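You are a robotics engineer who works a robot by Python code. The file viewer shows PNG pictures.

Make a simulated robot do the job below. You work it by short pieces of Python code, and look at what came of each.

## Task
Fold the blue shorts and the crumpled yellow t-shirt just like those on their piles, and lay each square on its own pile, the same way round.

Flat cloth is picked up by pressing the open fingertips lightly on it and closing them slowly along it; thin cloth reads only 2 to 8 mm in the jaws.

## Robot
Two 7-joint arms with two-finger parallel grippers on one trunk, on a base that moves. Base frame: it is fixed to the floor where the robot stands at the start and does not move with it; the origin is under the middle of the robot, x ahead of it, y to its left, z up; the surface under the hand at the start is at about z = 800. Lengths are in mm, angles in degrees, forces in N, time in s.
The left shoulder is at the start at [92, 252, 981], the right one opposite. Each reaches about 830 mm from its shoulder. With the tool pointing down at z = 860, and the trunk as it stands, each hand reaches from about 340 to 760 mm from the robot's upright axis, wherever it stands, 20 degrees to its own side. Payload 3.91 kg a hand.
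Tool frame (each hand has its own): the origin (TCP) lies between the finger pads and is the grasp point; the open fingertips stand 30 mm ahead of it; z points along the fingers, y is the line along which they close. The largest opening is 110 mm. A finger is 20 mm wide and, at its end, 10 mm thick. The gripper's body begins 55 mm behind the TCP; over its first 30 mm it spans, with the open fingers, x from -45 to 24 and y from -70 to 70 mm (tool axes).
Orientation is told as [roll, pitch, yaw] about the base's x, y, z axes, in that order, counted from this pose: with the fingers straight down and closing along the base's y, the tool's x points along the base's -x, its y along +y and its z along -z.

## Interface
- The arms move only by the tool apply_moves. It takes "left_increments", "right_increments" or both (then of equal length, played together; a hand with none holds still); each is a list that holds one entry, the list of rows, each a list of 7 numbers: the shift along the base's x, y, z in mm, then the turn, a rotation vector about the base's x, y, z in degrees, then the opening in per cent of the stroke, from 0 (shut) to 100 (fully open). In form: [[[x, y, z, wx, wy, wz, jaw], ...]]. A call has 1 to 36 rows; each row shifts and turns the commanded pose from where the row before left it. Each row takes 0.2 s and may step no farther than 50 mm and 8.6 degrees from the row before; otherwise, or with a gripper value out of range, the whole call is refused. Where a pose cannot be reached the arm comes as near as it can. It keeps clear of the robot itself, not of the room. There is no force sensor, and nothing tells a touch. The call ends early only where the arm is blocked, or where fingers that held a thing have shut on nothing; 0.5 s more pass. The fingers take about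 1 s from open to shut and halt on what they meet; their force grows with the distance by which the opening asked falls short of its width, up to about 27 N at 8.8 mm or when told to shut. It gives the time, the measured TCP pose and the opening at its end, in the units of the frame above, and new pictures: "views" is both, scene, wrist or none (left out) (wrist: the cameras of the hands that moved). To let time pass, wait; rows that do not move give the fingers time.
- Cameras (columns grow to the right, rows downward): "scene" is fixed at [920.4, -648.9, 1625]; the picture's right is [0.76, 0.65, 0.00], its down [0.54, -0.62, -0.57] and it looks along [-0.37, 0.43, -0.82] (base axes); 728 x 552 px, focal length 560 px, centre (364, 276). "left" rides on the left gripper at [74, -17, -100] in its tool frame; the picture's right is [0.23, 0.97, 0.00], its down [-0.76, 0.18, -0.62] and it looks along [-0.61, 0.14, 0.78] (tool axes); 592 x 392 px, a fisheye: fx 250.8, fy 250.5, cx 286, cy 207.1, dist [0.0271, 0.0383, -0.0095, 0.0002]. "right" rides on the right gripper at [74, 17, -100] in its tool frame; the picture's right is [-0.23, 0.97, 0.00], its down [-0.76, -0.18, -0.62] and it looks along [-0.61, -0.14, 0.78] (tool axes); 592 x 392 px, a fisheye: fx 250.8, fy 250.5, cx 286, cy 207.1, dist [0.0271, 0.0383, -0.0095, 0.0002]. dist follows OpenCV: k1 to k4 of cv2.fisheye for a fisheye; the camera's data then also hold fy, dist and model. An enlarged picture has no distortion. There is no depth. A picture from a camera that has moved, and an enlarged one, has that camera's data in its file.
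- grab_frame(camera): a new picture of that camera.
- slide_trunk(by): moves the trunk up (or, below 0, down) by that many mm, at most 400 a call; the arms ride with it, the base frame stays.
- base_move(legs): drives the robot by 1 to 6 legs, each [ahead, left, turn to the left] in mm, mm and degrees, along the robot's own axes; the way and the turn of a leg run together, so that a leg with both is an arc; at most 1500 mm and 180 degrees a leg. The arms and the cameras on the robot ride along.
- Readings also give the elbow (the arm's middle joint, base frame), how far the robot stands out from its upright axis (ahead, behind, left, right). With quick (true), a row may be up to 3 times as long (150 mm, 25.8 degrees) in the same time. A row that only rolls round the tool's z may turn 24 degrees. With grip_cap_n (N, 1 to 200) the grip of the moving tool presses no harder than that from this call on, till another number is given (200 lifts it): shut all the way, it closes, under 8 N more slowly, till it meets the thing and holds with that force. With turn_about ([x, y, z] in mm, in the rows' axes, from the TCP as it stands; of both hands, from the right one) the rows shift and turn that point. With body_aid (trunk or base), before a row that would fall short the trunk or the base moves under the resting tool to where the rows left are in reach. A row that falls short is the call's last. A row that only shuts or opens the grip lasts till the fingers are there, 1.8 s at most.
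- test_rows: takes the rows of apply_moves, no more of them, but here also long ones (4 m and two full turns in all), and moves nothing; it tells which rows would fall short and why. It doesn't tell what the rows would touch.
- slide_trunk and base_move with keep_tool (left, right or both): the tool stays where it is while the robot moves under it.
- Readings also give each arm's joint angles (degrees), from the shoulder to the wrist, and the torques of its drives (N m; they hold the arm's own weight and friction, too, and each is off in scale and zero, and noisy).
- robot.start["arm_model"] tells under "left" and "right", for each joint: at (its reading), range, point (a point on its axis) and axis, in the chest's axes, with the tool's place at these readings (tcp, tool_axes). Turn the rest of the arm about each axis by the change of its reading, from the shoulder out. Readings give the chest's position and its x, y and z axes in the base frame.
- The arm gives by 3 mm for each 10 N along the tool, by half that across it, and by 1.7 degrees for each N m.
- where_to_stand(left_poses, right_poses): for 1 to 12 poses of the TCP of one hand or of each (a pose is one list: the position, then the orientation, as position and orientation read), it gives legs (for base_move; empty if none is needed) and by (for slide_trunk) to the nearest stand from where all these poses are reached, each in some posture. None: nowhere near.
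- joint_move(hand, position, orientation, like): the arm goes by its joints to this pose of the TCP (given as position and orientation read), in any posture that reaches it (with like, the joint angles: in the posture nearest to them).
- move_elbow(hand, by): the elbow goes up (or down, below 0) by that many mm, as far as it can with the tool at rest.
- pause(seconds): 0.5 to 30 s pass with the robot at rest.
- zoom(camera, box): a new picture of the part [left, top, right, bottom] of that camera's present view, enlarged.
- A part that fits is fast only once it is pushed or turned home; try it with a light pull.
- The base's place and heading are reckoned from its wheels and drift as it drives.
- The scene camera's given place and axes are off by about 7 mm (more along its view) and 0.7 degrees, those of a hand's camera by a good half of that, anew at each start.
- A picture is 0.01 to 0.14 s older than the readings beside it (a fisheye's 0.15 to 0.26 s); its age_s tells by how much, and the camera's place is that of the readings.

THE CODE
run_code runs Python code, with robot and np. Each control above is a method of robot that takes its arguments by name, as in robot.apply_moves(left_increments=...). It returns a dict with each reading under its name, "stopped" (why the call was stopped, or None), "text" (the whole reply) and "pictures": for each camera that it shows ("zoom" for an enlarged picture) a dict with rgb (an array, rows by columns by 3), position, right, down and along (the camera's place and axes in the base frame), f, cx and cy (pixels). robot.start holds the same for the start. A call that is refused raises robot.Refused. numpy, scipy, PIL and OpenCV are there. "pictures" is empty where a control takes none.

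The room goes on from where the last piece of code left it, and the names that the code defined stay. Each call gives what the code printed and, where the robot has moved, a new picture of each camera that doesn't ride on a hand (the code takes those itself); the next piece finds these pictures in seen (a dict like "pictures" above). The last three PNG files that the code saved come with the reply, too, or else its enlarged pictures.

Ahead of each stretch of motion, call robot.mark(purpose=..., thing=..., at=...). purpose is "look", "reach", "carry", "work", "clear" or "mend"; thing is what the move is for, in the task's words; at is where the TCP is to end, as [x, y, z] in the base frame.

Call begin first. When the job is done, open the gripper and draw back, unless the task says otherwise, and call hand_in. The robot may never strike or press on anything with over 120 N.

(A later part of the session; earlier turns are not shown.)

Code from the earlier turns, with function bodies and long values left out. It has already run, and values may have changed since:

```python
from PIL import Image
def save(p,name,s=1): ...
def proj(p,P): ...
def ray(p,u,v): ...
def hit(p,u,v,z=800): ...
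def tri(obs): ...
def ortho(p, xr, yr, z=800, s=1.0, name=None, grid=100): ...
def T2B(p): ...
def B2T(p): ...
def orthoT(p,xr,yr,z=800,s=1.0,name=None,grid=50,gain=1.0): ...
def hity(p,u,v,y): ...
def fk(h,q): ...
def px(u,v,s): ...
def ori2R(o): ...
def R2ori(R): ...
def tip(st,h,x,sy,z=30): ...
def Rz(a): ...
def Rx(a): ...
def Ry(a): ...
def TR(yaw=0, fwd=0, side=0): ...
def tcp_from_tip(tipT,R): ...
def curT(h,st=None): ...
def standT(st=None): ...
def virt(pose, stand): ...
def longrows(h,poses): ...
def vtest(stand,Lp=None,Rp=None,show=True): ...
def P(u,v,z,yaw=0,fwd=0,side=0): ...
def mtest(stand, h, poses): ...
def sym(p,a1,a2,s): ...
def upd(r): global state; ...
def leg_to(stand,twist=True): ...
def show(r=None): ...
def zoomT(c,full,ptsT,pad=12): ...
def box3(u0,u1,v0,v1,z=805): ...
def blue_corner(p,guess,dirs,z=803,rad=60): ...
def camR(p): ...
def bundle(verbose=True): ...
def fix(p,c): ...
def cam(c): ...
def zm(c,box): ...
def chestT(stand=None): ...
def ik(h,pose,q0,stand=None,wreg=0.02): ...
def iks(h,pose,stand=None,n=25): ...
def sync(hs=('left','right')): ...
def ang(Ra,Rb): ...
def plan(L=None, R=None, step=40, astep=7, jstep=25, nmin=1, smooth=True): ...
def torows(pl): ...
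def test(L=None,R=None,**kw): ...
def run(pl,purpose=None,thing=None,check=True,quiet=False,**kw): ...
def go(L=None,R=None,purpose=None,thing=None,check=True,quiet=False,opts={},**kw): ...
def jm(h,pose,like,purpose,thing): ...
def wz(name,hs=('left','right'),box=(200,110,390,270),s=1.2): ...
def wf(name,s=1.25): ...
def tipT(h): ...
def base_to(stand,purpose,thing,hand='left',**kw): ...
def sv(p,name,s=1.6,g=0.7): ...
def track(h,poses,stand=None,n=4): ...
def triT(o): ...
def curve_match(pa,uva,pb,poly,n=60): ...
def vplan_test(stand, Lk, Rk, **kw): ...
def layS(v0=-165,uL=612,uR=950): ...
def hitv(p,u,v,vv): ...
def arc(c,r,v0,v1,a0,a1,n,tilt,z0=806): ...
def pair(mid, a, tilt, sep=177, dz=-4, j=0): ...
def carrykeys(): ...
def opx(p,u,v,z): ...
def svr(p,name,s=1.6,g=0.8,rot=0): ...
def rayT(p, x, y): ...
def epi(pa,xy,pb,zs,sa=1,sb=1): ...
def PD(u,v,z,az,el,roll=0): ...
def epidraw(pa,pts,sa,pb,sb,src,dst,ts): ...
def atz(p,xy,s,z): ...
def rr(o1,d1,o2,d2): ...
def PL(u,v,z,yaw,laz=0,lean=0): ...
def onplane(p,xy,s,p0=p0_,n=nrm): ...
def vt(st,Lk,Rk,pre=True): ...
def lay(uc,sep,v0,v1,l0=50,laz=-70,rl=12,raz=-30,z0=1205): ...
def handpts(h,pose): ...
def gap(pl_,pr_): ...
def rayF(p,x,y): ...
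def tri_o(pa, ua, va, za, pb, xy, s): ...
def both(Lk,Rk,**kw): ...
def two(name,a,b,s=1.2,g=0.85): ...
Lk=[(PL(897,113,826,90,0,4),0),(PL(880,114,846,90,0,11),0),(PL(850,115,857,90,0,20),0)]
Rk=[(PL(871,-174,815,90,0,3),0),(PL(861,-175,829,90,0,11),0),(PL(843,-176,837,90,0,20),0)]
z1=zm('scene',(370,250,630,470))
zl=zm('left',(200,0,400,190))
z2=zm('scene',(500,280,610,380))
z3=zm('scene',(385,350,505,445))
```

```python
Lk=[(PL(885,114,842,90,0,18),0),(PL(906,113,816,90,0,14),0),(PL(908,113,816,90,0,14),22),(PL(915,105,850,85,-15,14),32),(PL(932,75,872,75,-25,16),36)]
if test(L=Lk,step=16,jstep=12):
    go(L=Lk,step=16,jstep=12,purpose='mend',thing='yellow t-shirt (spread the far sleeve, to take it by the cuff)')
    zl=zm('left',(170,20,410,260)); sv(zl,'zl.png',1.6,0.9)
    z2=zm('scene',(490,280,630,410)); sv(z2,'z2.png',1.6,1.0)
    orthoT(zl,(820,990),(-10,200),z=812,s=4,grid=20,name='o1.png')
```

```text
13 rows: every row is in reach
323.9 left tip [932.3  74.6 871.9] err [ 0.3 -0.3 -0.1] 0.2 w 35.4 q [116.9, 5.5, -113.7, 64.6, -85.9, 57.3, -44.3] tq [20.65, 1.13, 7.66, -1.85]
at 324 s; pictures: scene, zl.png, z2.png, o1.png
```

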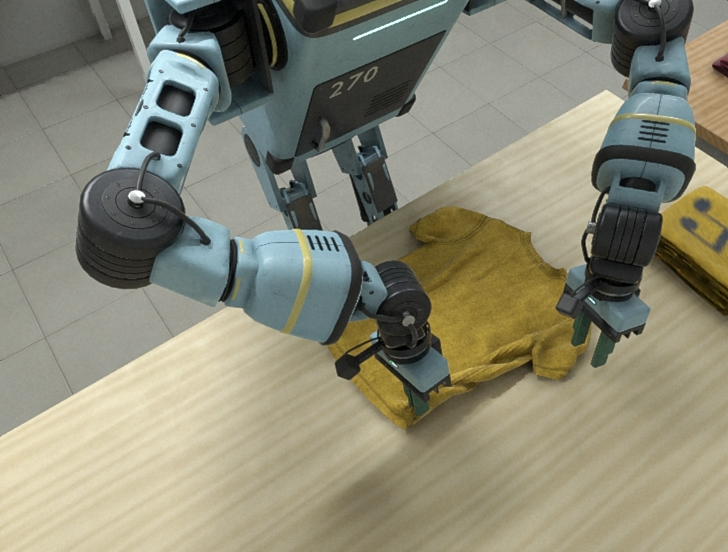

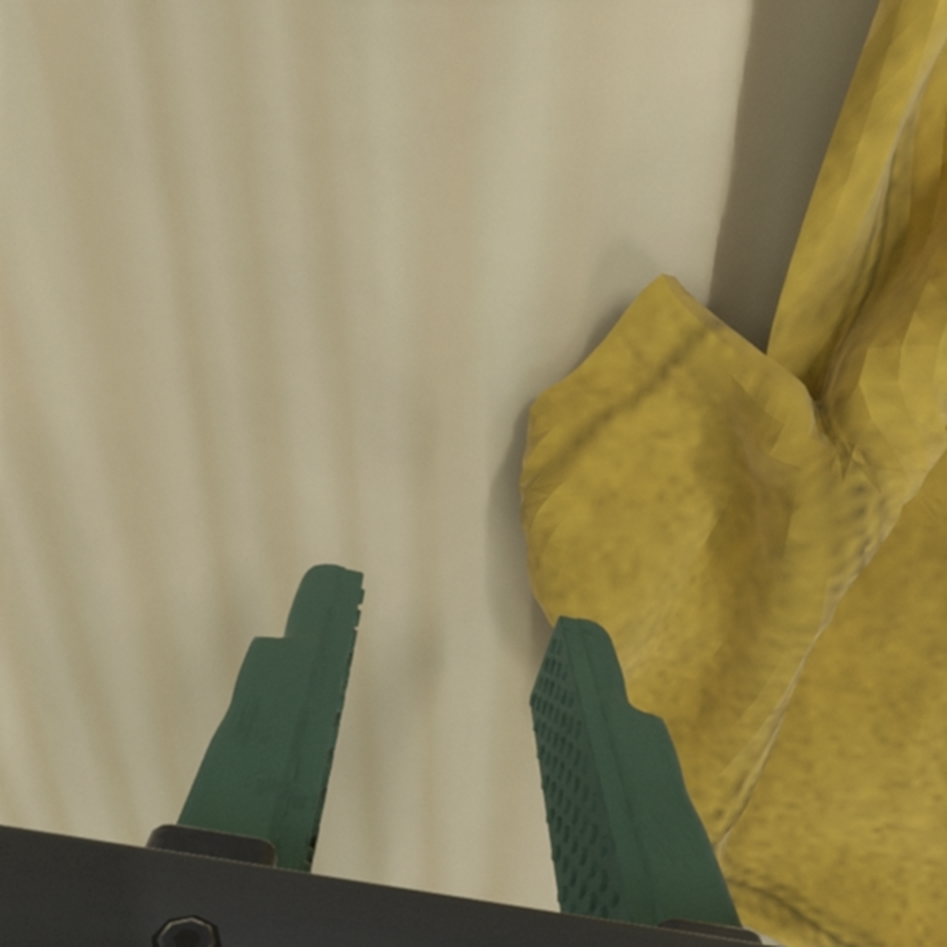

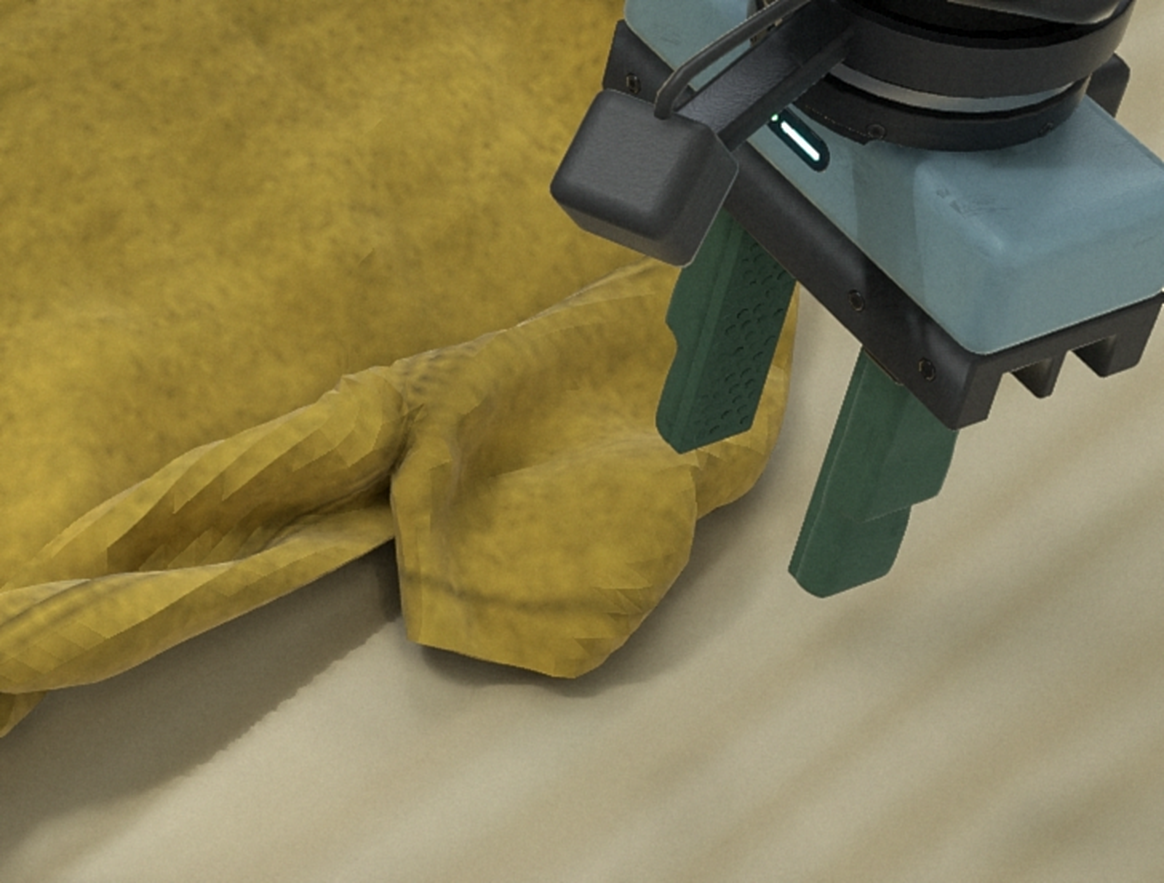

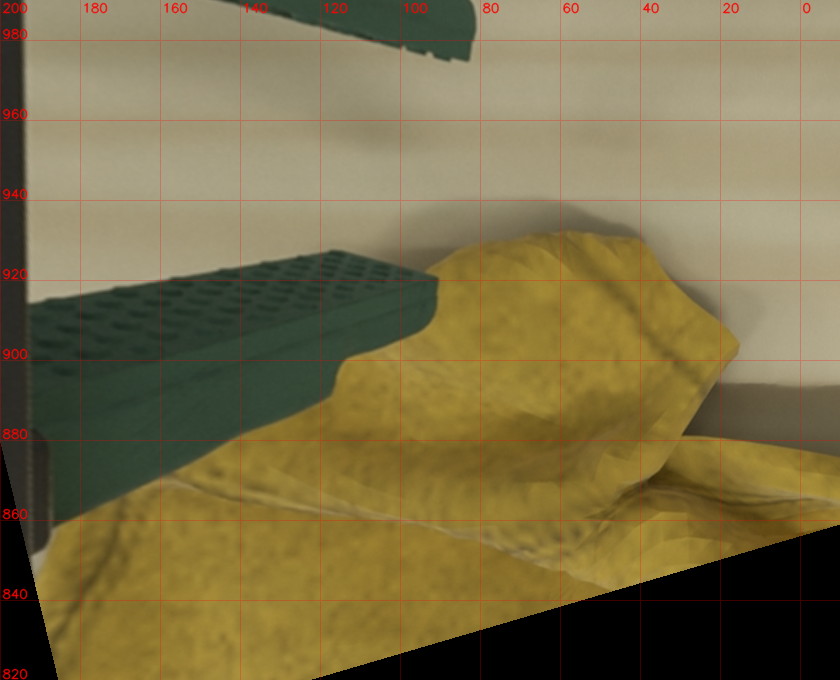

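```python
Lk=[(PL(921,54,838,80,-70,13),40),(PL(920,50,807.5,80,-92,12),40)]
Lk2=[(PL(906.5,52.5,807.3,80,-92,12),12)]
if test(L=Lk+Lk2,step=16):
    go(L=Lk,step=16,purpose='reach',thing='yellow t-shirt (far cuff)')
    a1=zm('left',(190,60,390,260))
    go(L=Lk2,step=3,jstep=6,smooth=False,purpose='work',thing='yellow t-shirt (pinch the far cuff)',quiet=True)
    go(L=[(PL(904,53,808,80,-92,12),0)],smooth=False)
    two('p1.png',a1,zm('left',(190,60,390,260)))
```

```text
7 rows: every row is in reach
325.8 left tip [921.4  49.4 810.2] err [ 1.5 -0.6  2.7] 0.2 w 38.4 q [104.1, -4.8, -106.0, 35.4, -72.7, 66.5, -62.7] tq [16.87, -1.73, 4.79, -0.83]
327.8 left tip [905.3  51.9 809.8] err [ 1.3 -1.   1.8] 0.2 w 3.1 q [105.5, -0.3, -107.1, 46.1, -74.2, 64.1, -56.7] tq [18.22, -0.18, 5.46, -0.5]
at 328 s; pictures: scene, p1.png
```

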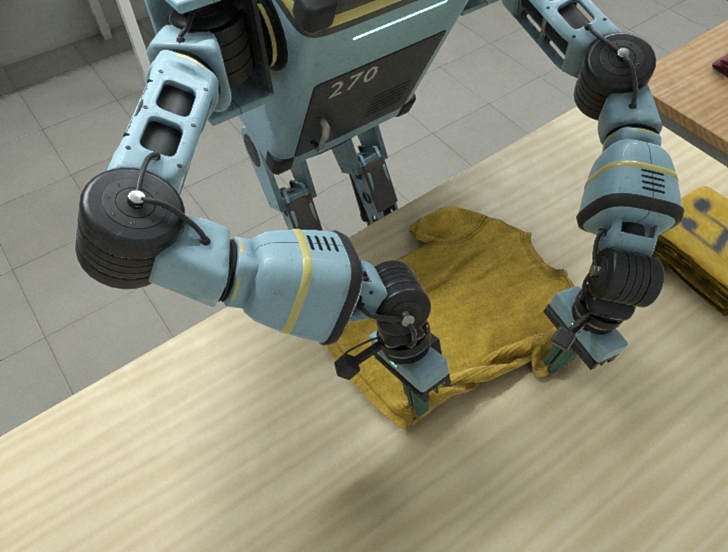

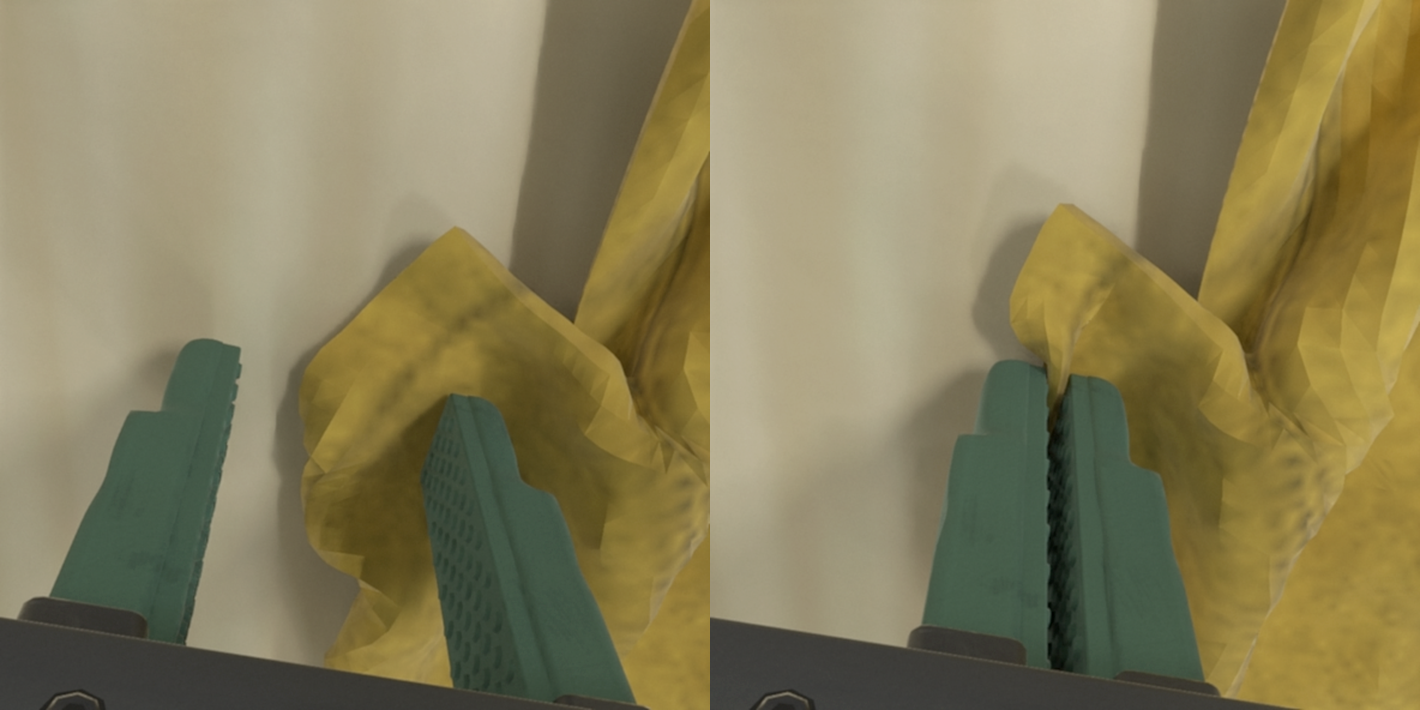

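```python
Lk=[(PL(908,57,832,82,-70,11),0),(PL(893,63,864,86,-40,13),0),(PL(862,68,884,90,-15,19),0),(PL(835,70,887,90,-8,24),0)]
go(L=Lk,step=16,astep=4,purpose='work',thing='yellow t-shirt (fold the far side in)')
zl=zm('left',(170,0,410,220)); sv(zl,'zl.png',1.5,0.9)
z1=zm('scene',(390,250,620,450)); sv(z1,'z1.png',1.7,1.0)
```

```text
330.3 left tip [836.7  69.8 887.3] err [ 1.7 -0.2  0.3] 0.1 w 3.1 q [128.8, 7.4, -122.9, 97.5, -105.1, 54.9, 8.1] tq [17.36, 1.96, 7.43, -2.59]
at 331 s; pictures: scene, zl.png, z1.png
```

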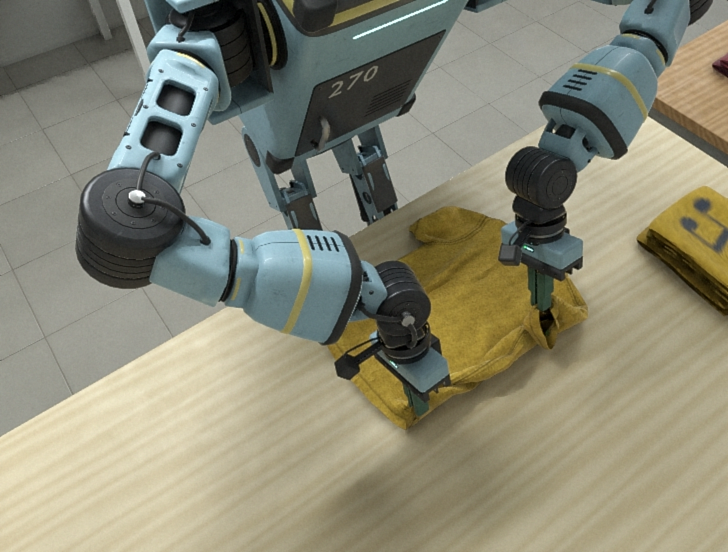

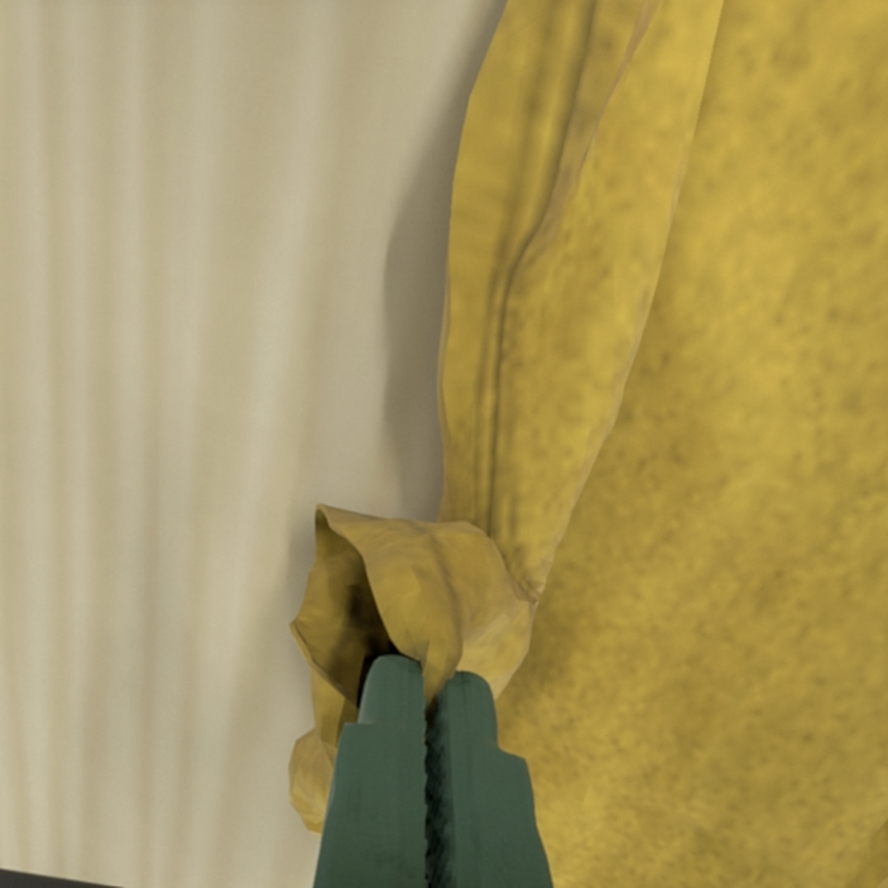

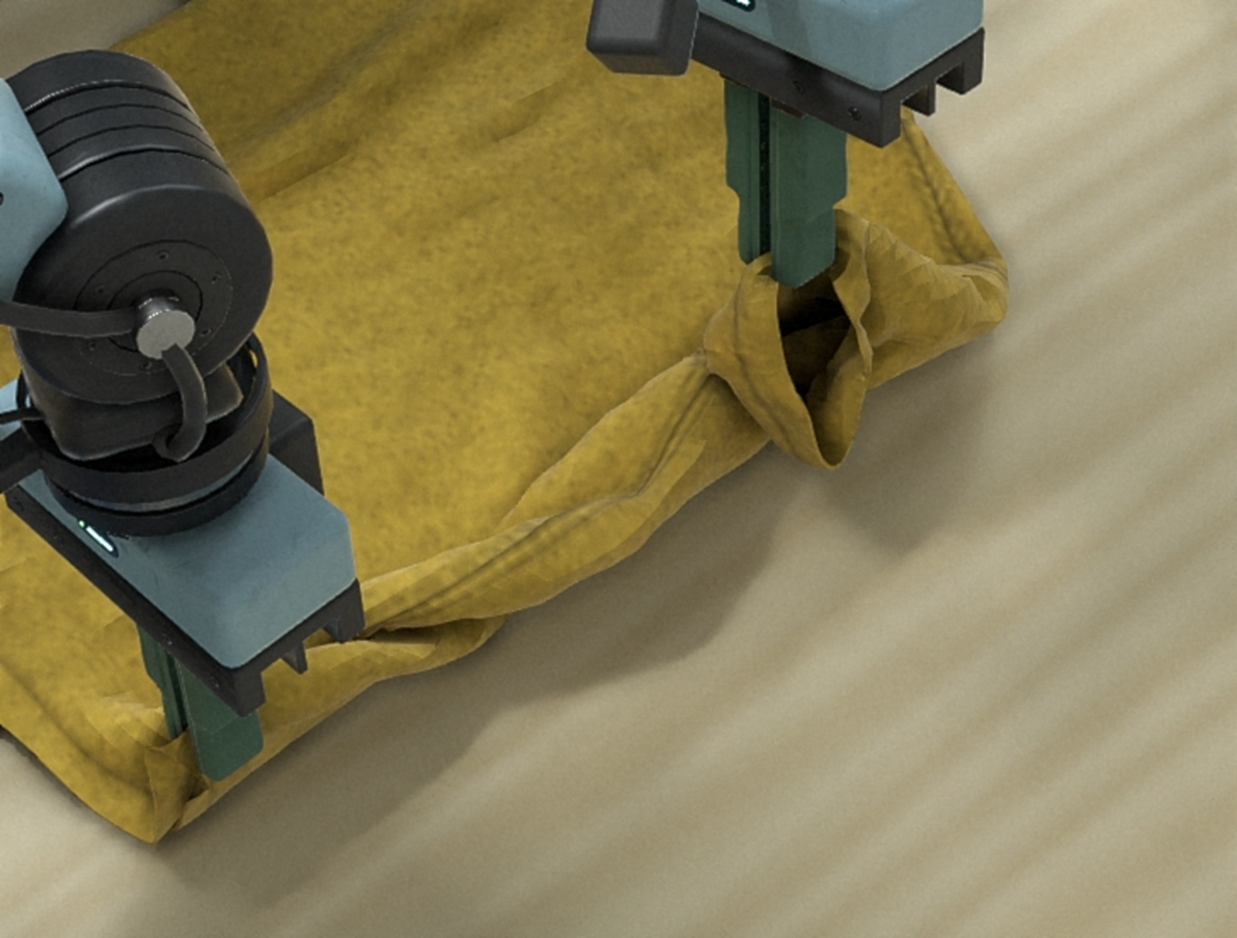

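```python
Lk=[(PL(800,71,878,90,-5,30),0),(PL(772,72,855,90,-3,35),0),(PL(756,72,828,90,0,38),0)]
Rk=[(PL(822,-177,839,90,0,28),0),(PL(802,-178,831,90,0,34),0),(PL(788,-178,816,90,0,38),0)]
go(L=Lk,R=Rk,step=13,astep=4,purpose='work',thing='yellow t-shirt (fold the far side in)')
S1=cam('scene'); z1=zm('scene',(360,230,610,450)); sv(z1,'z1.png',1.7,1.0)
orthoT(z1,(680,920),(-250,230),z=815,s=2.6,grid=20,name='o1.png')
wf('w1.png')
```

```text
333.1 left tip [757.1  71.8 827.6] err [ 1.2 -0.2 -0.3] 0.3 w 3.1 q [122.5, -0.8, -130.1, 113.1, -134.2, 71.0, 42.7] tq [15.34, 1.29, 6.96, -0.31]
333.1 right tip [ 789.3 -179.3  815.2] err [ 1.4 -1.3 -0.7] 0.3 w 2.7 q [107.1, 54.6, -119.5, 124.8, 23.2, -62.1, 6.3] tq [8.56, 1.63, 6.44, 1.44]
at 333 s; pictures: scene, z1.png, o1.png, w1.png
```

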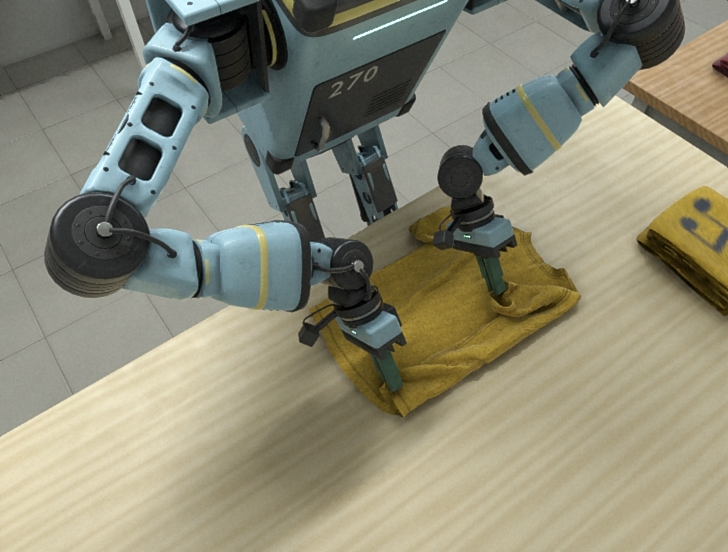

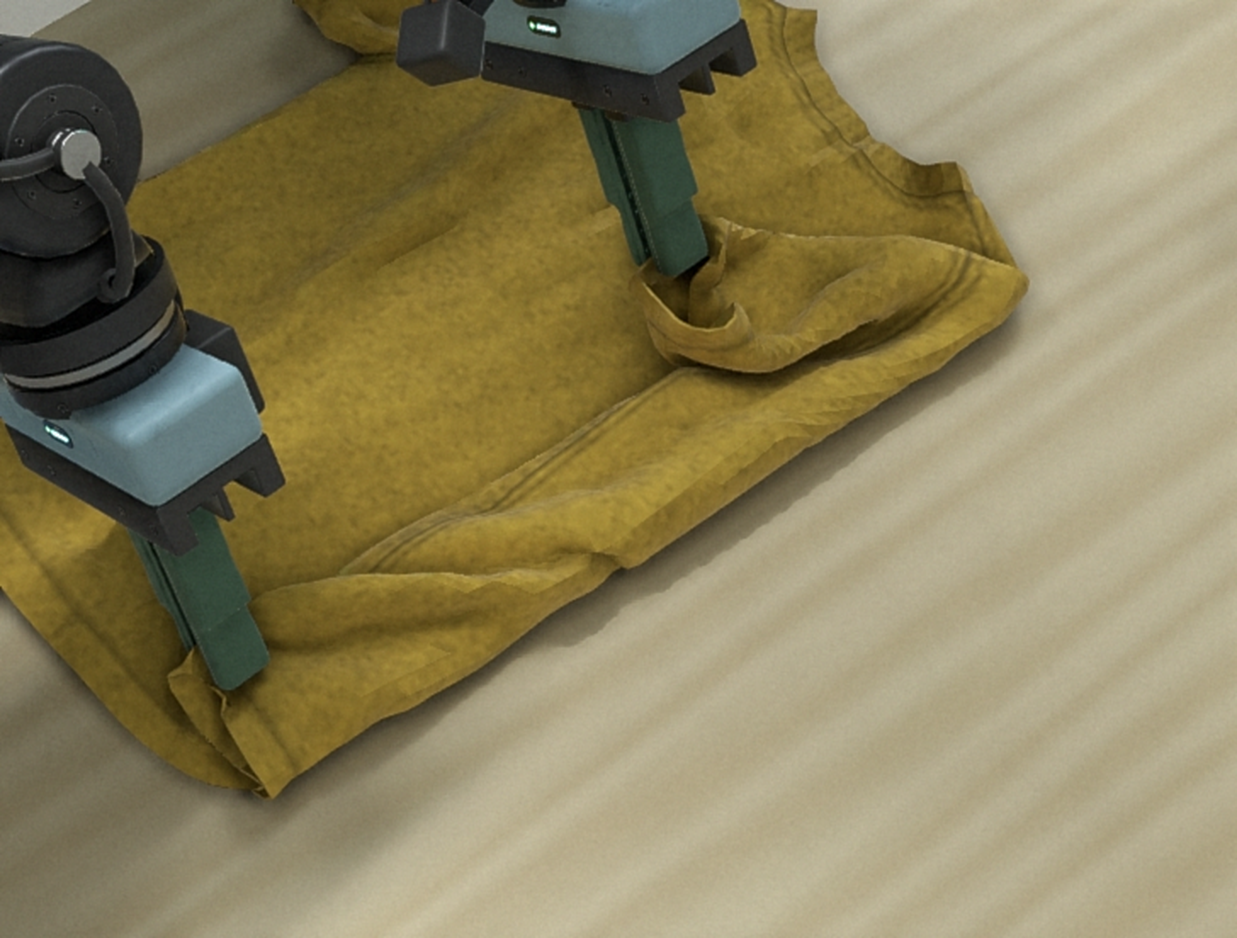

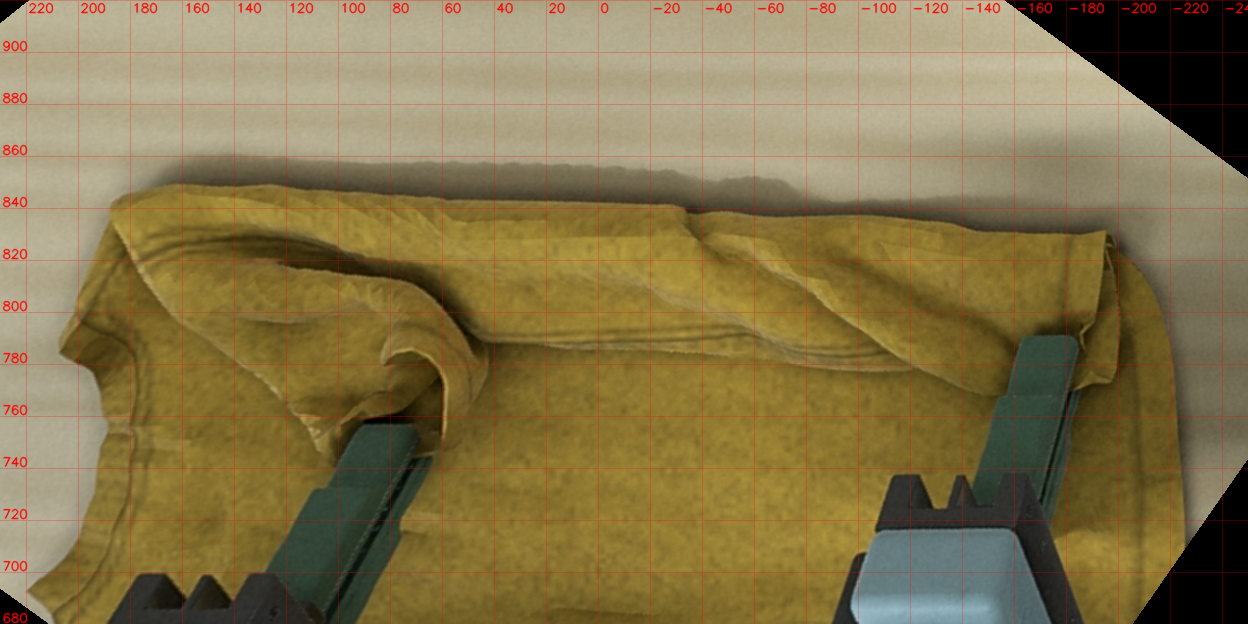

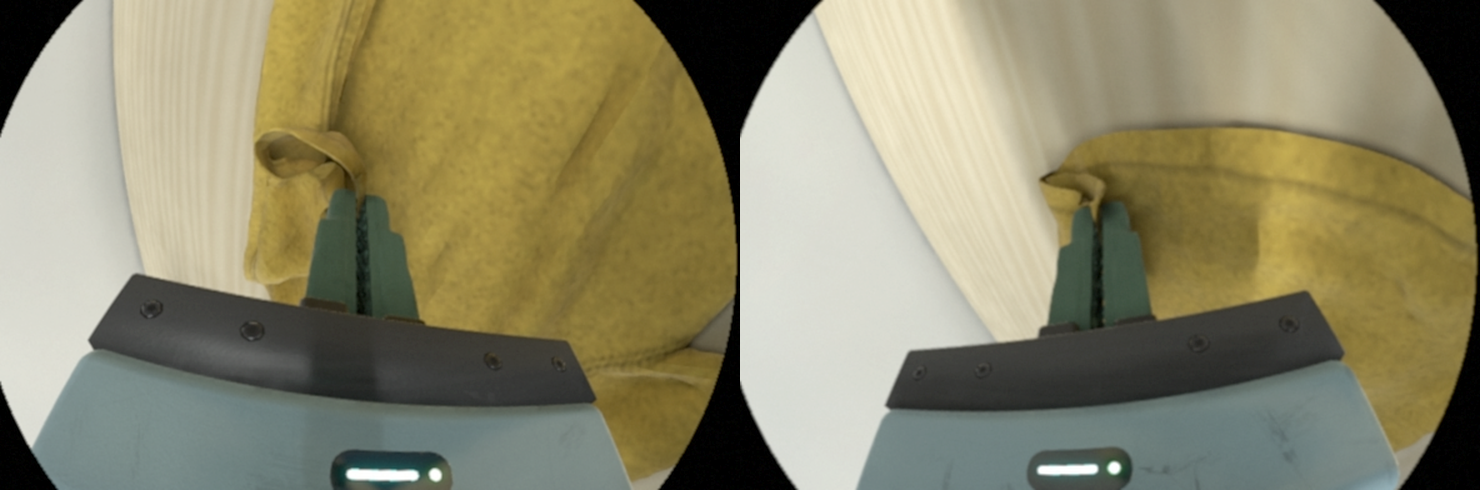

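```python
go(L=[(PL(728,64,824,90,0,38),0)],R=[(PL(782,-180,814,90,0,38),0)],step=8,purpose='work',thing='yellow t-shirt (fold the far side in)')
S1=cam('scene'); z1=zm('scene',(360,230,610,450)); sv(z1,'z1.png',1.7,1.0)
orthoT(z1,(680,920),(-250,230),z=813,s=2.6,grid=20,name='o1.png')
wf('w1.png')
```

```text
334.9 left tip [729.   63.7 824. ] err [ 1.1 -0.4  0.1] 0.3 w 3.1 q [121.8, -3.4, -129.7, 115.7, -134.1, 74.6, 46.6] tq [14.06, 0.67, 6.64, -0.26]
334.9 right tip [ 783.2 -180.5  813.5] err [ 1.3 -0.4 -0.4] 0.2 w 2.7 q [107.9, 54.9, -120.9, 125.8, 22.2, -62.4, 7.4] tq [8.4, 0.49, 6.59, 1.88]
at 340 s; pictures: scene, z1.png, o1.png, w1.png
```

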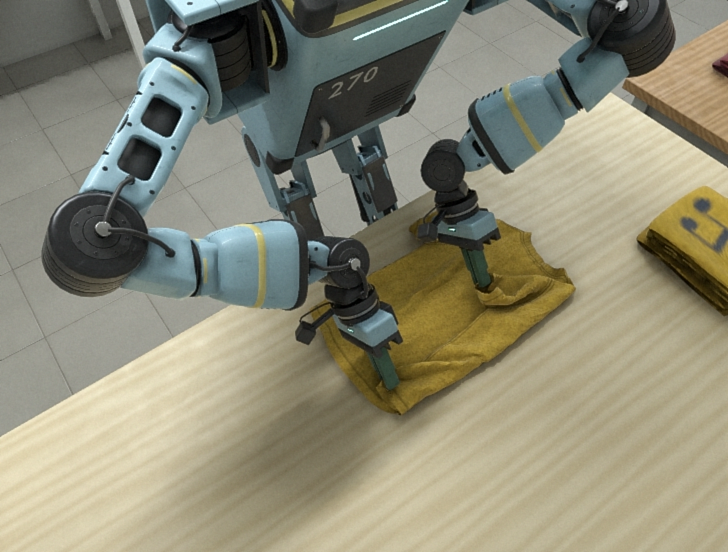

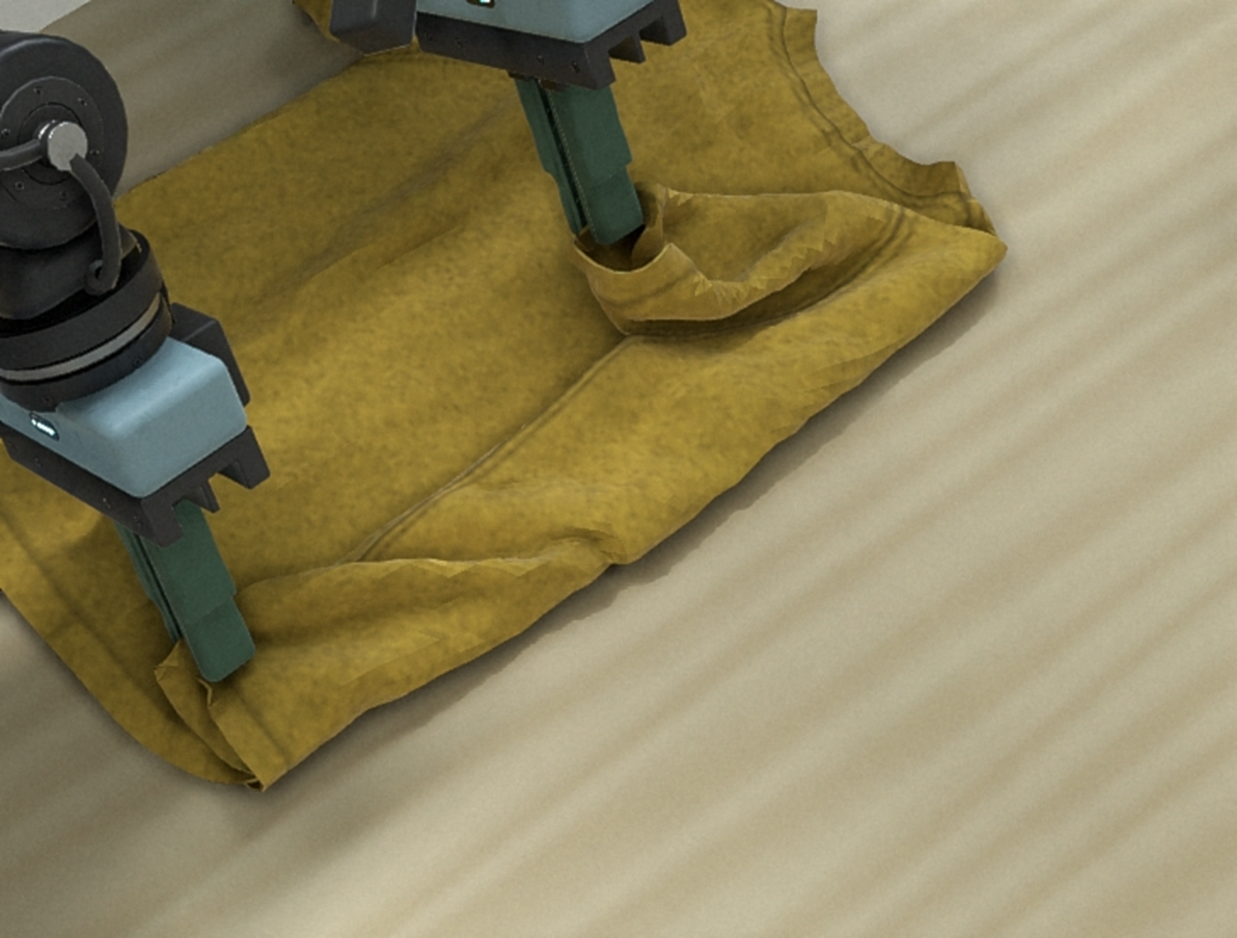

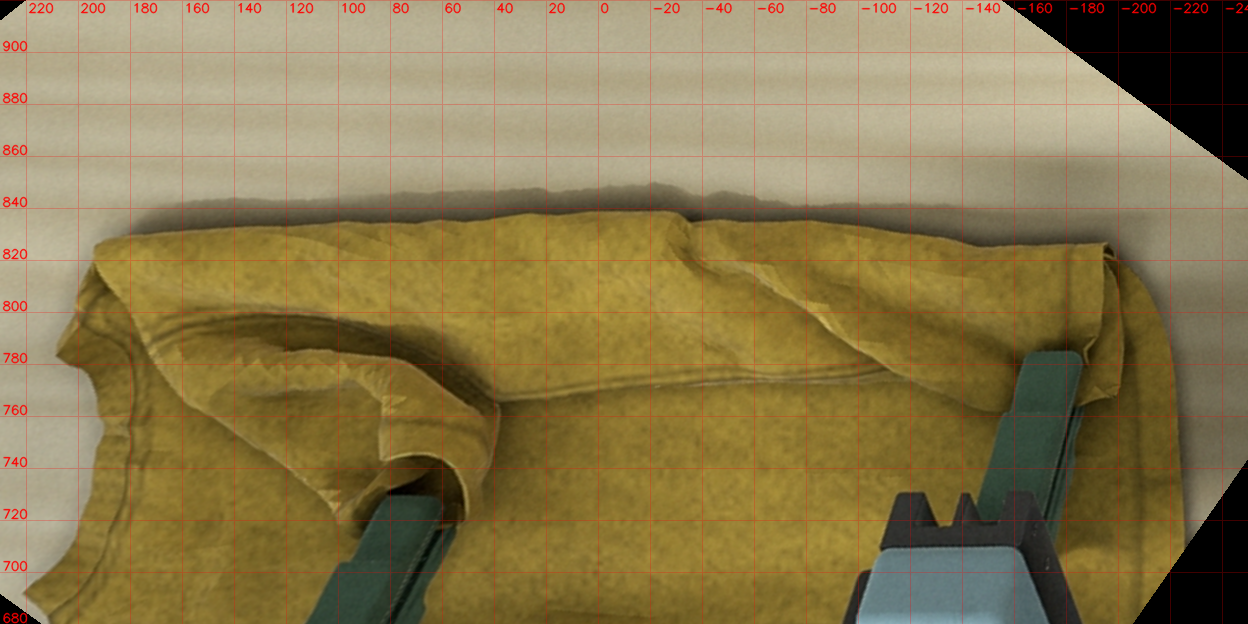

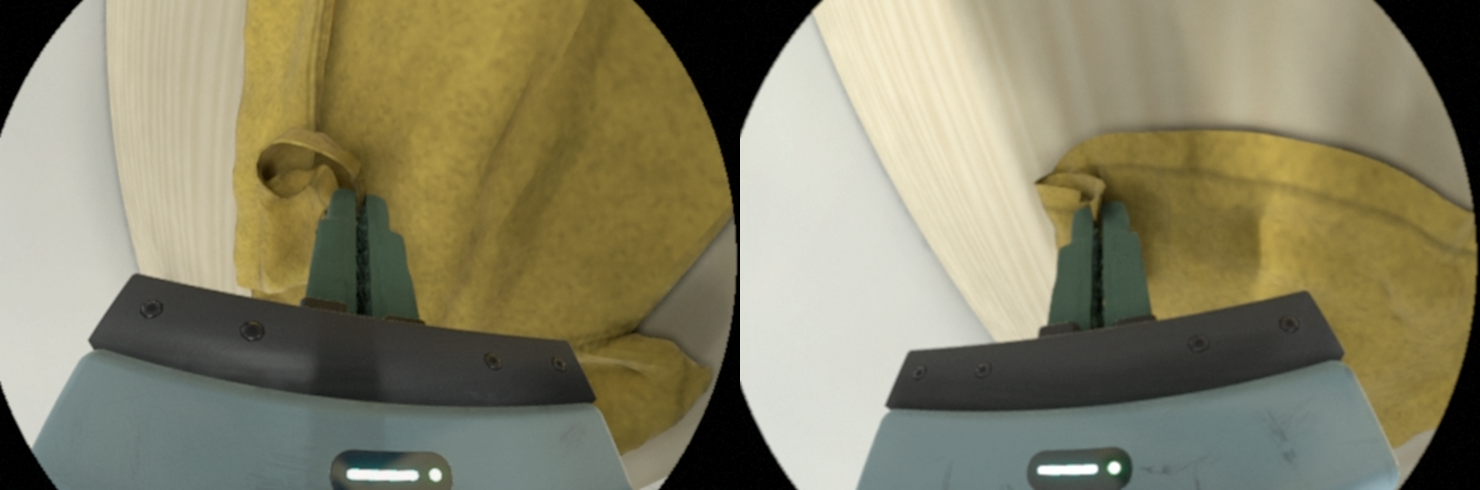

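```python
Lk=[(PL(724,64,826,90,0,38),18),(PL(700,64,826,90,0,38),20),(PL(685,64,838,90,0,36),20)]
Rk=[(PL(780,-180,817,90,0,38),18),(PL(756,-180,817,90,0,38),20),(PL(741,-180,829,90,0,36),20)]
Lk3=[(PL(650,68,885,90,-10,22),28),(PL(575,70,895,90,-80,8),40)]
Rk3=[(PL(700,-180,872,90,0,22),28),(PL(602,-178,880,90,180,2),38)]
if test(L=Lk+Lk3,R=Rk+Rk3):
    go(L=Lk,R=Rk,step=12,jstep=10,purpose='clear',thing='yellow t-shirt (let the far side go)')
    go(L=Lk3,R=Rk3,step=30,astep=6,purpose='reach',thing='yellow t-shirt (near cuff and near hem corner)')
    S1=cam('scene'); z1=zm('scene',(340,180,610,450)); sv(z1,'z1.png',1.7,1.0)
    zl=zm('left',(150,0,430,260)); zr=zm('right',(150,20,430,280)); two('p1.png',zl,zr,1.3)
    orthoT(z1,(520,880),(-250,230),z=813,s=2.6,grid=20,name='o1.png')
```

```text
9 rows: every row is in reach
346.7 left tip [686.6  64.1 837.4] err [ 1.6  0.  -0.7] 0.1 w 21.1 q [122.4, -4.7, -127.2, 122.1, -131.6, 79.2, 50.3] tq [13.93, 1.32, 7.08, 0.7]
346.7 right tip [ 742.3 -180.8  828.2] err [ 1.2 -0.7 -0.9] 0.2 w 19.0 q [108.0, 58.7, -121.0, 134.0, 22.3, -67.1, 7.4] tq [7.74, 0.55, 6.09, 2.34]
348.8 left tip [575.9  70.2 894.3] err [ 0.8  0.2 -0.7] 0.2 w 39.1 q [125.3, 12.0, -111.1, 132.4, -99.7, 62.5, 31.9] tq [13.88, 0.71, 7.87, -0.09]
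348.8 right tip [ 603.5 -179.9  879.9] err [ 1.3 -1.9 -0.1] 0.3 w 36.7 q [124.7, 62.5, -119.2, 142.3, 79.6, -74.5, -10.7] tq [6.77, -1.97, 5.6, 0.97]
at 349 s; pictures: scene, z1.png, p1.png, o1.png
```

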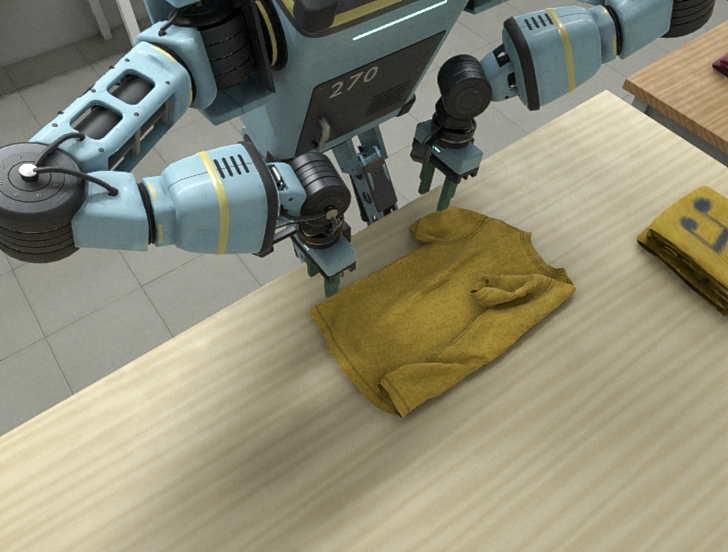

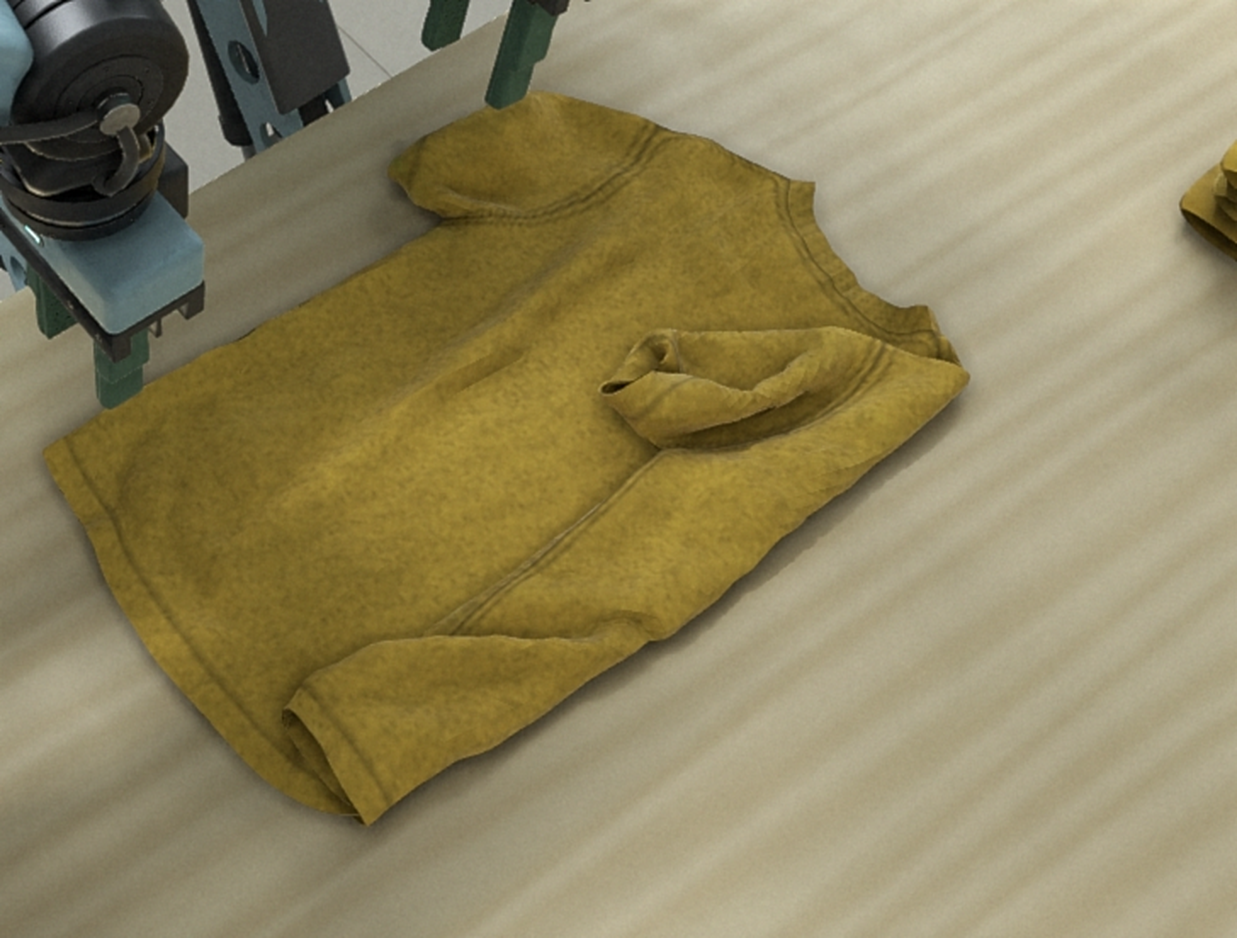

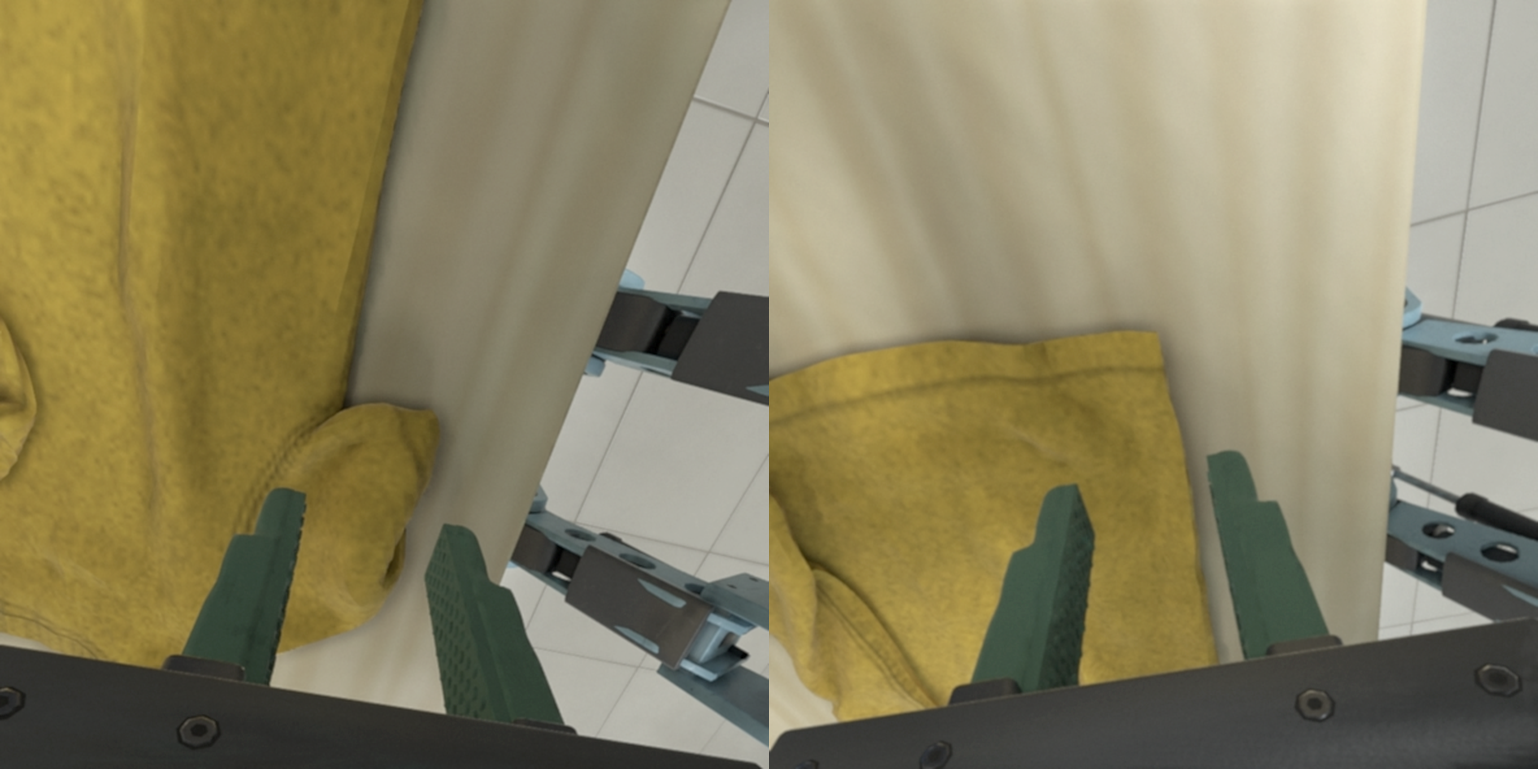

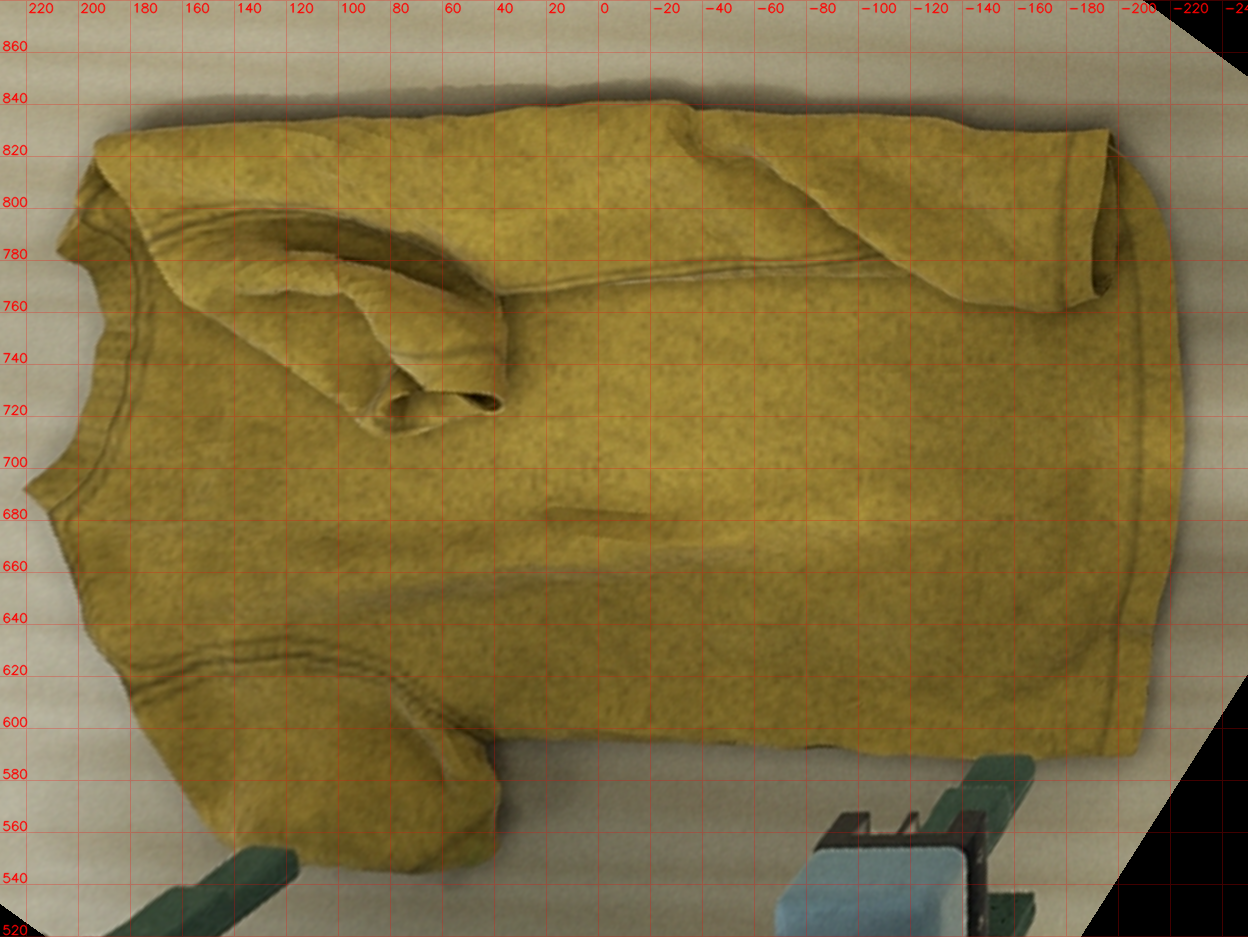

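```python
zl=zm('left',(230,115,350,235)); sv(zl,'zl.png',1.6,0.75)
i1=orthoT(zl,(520,660),(0,200),z=818,s=4,grid=20,gain=1.3); i2=orthoT(zr,(520,660),(-230,-90),z=808,s=4,grid=20)
Image.fromarray(np.hstack([i1,i2])).save('o1.png')
z2=zm('scene',(395,190,505,260)); sv(z2,'z2.png',1.5,0.8)
```

```text
at 349 s; pictures: zl.png, o1.png, z2.png
```

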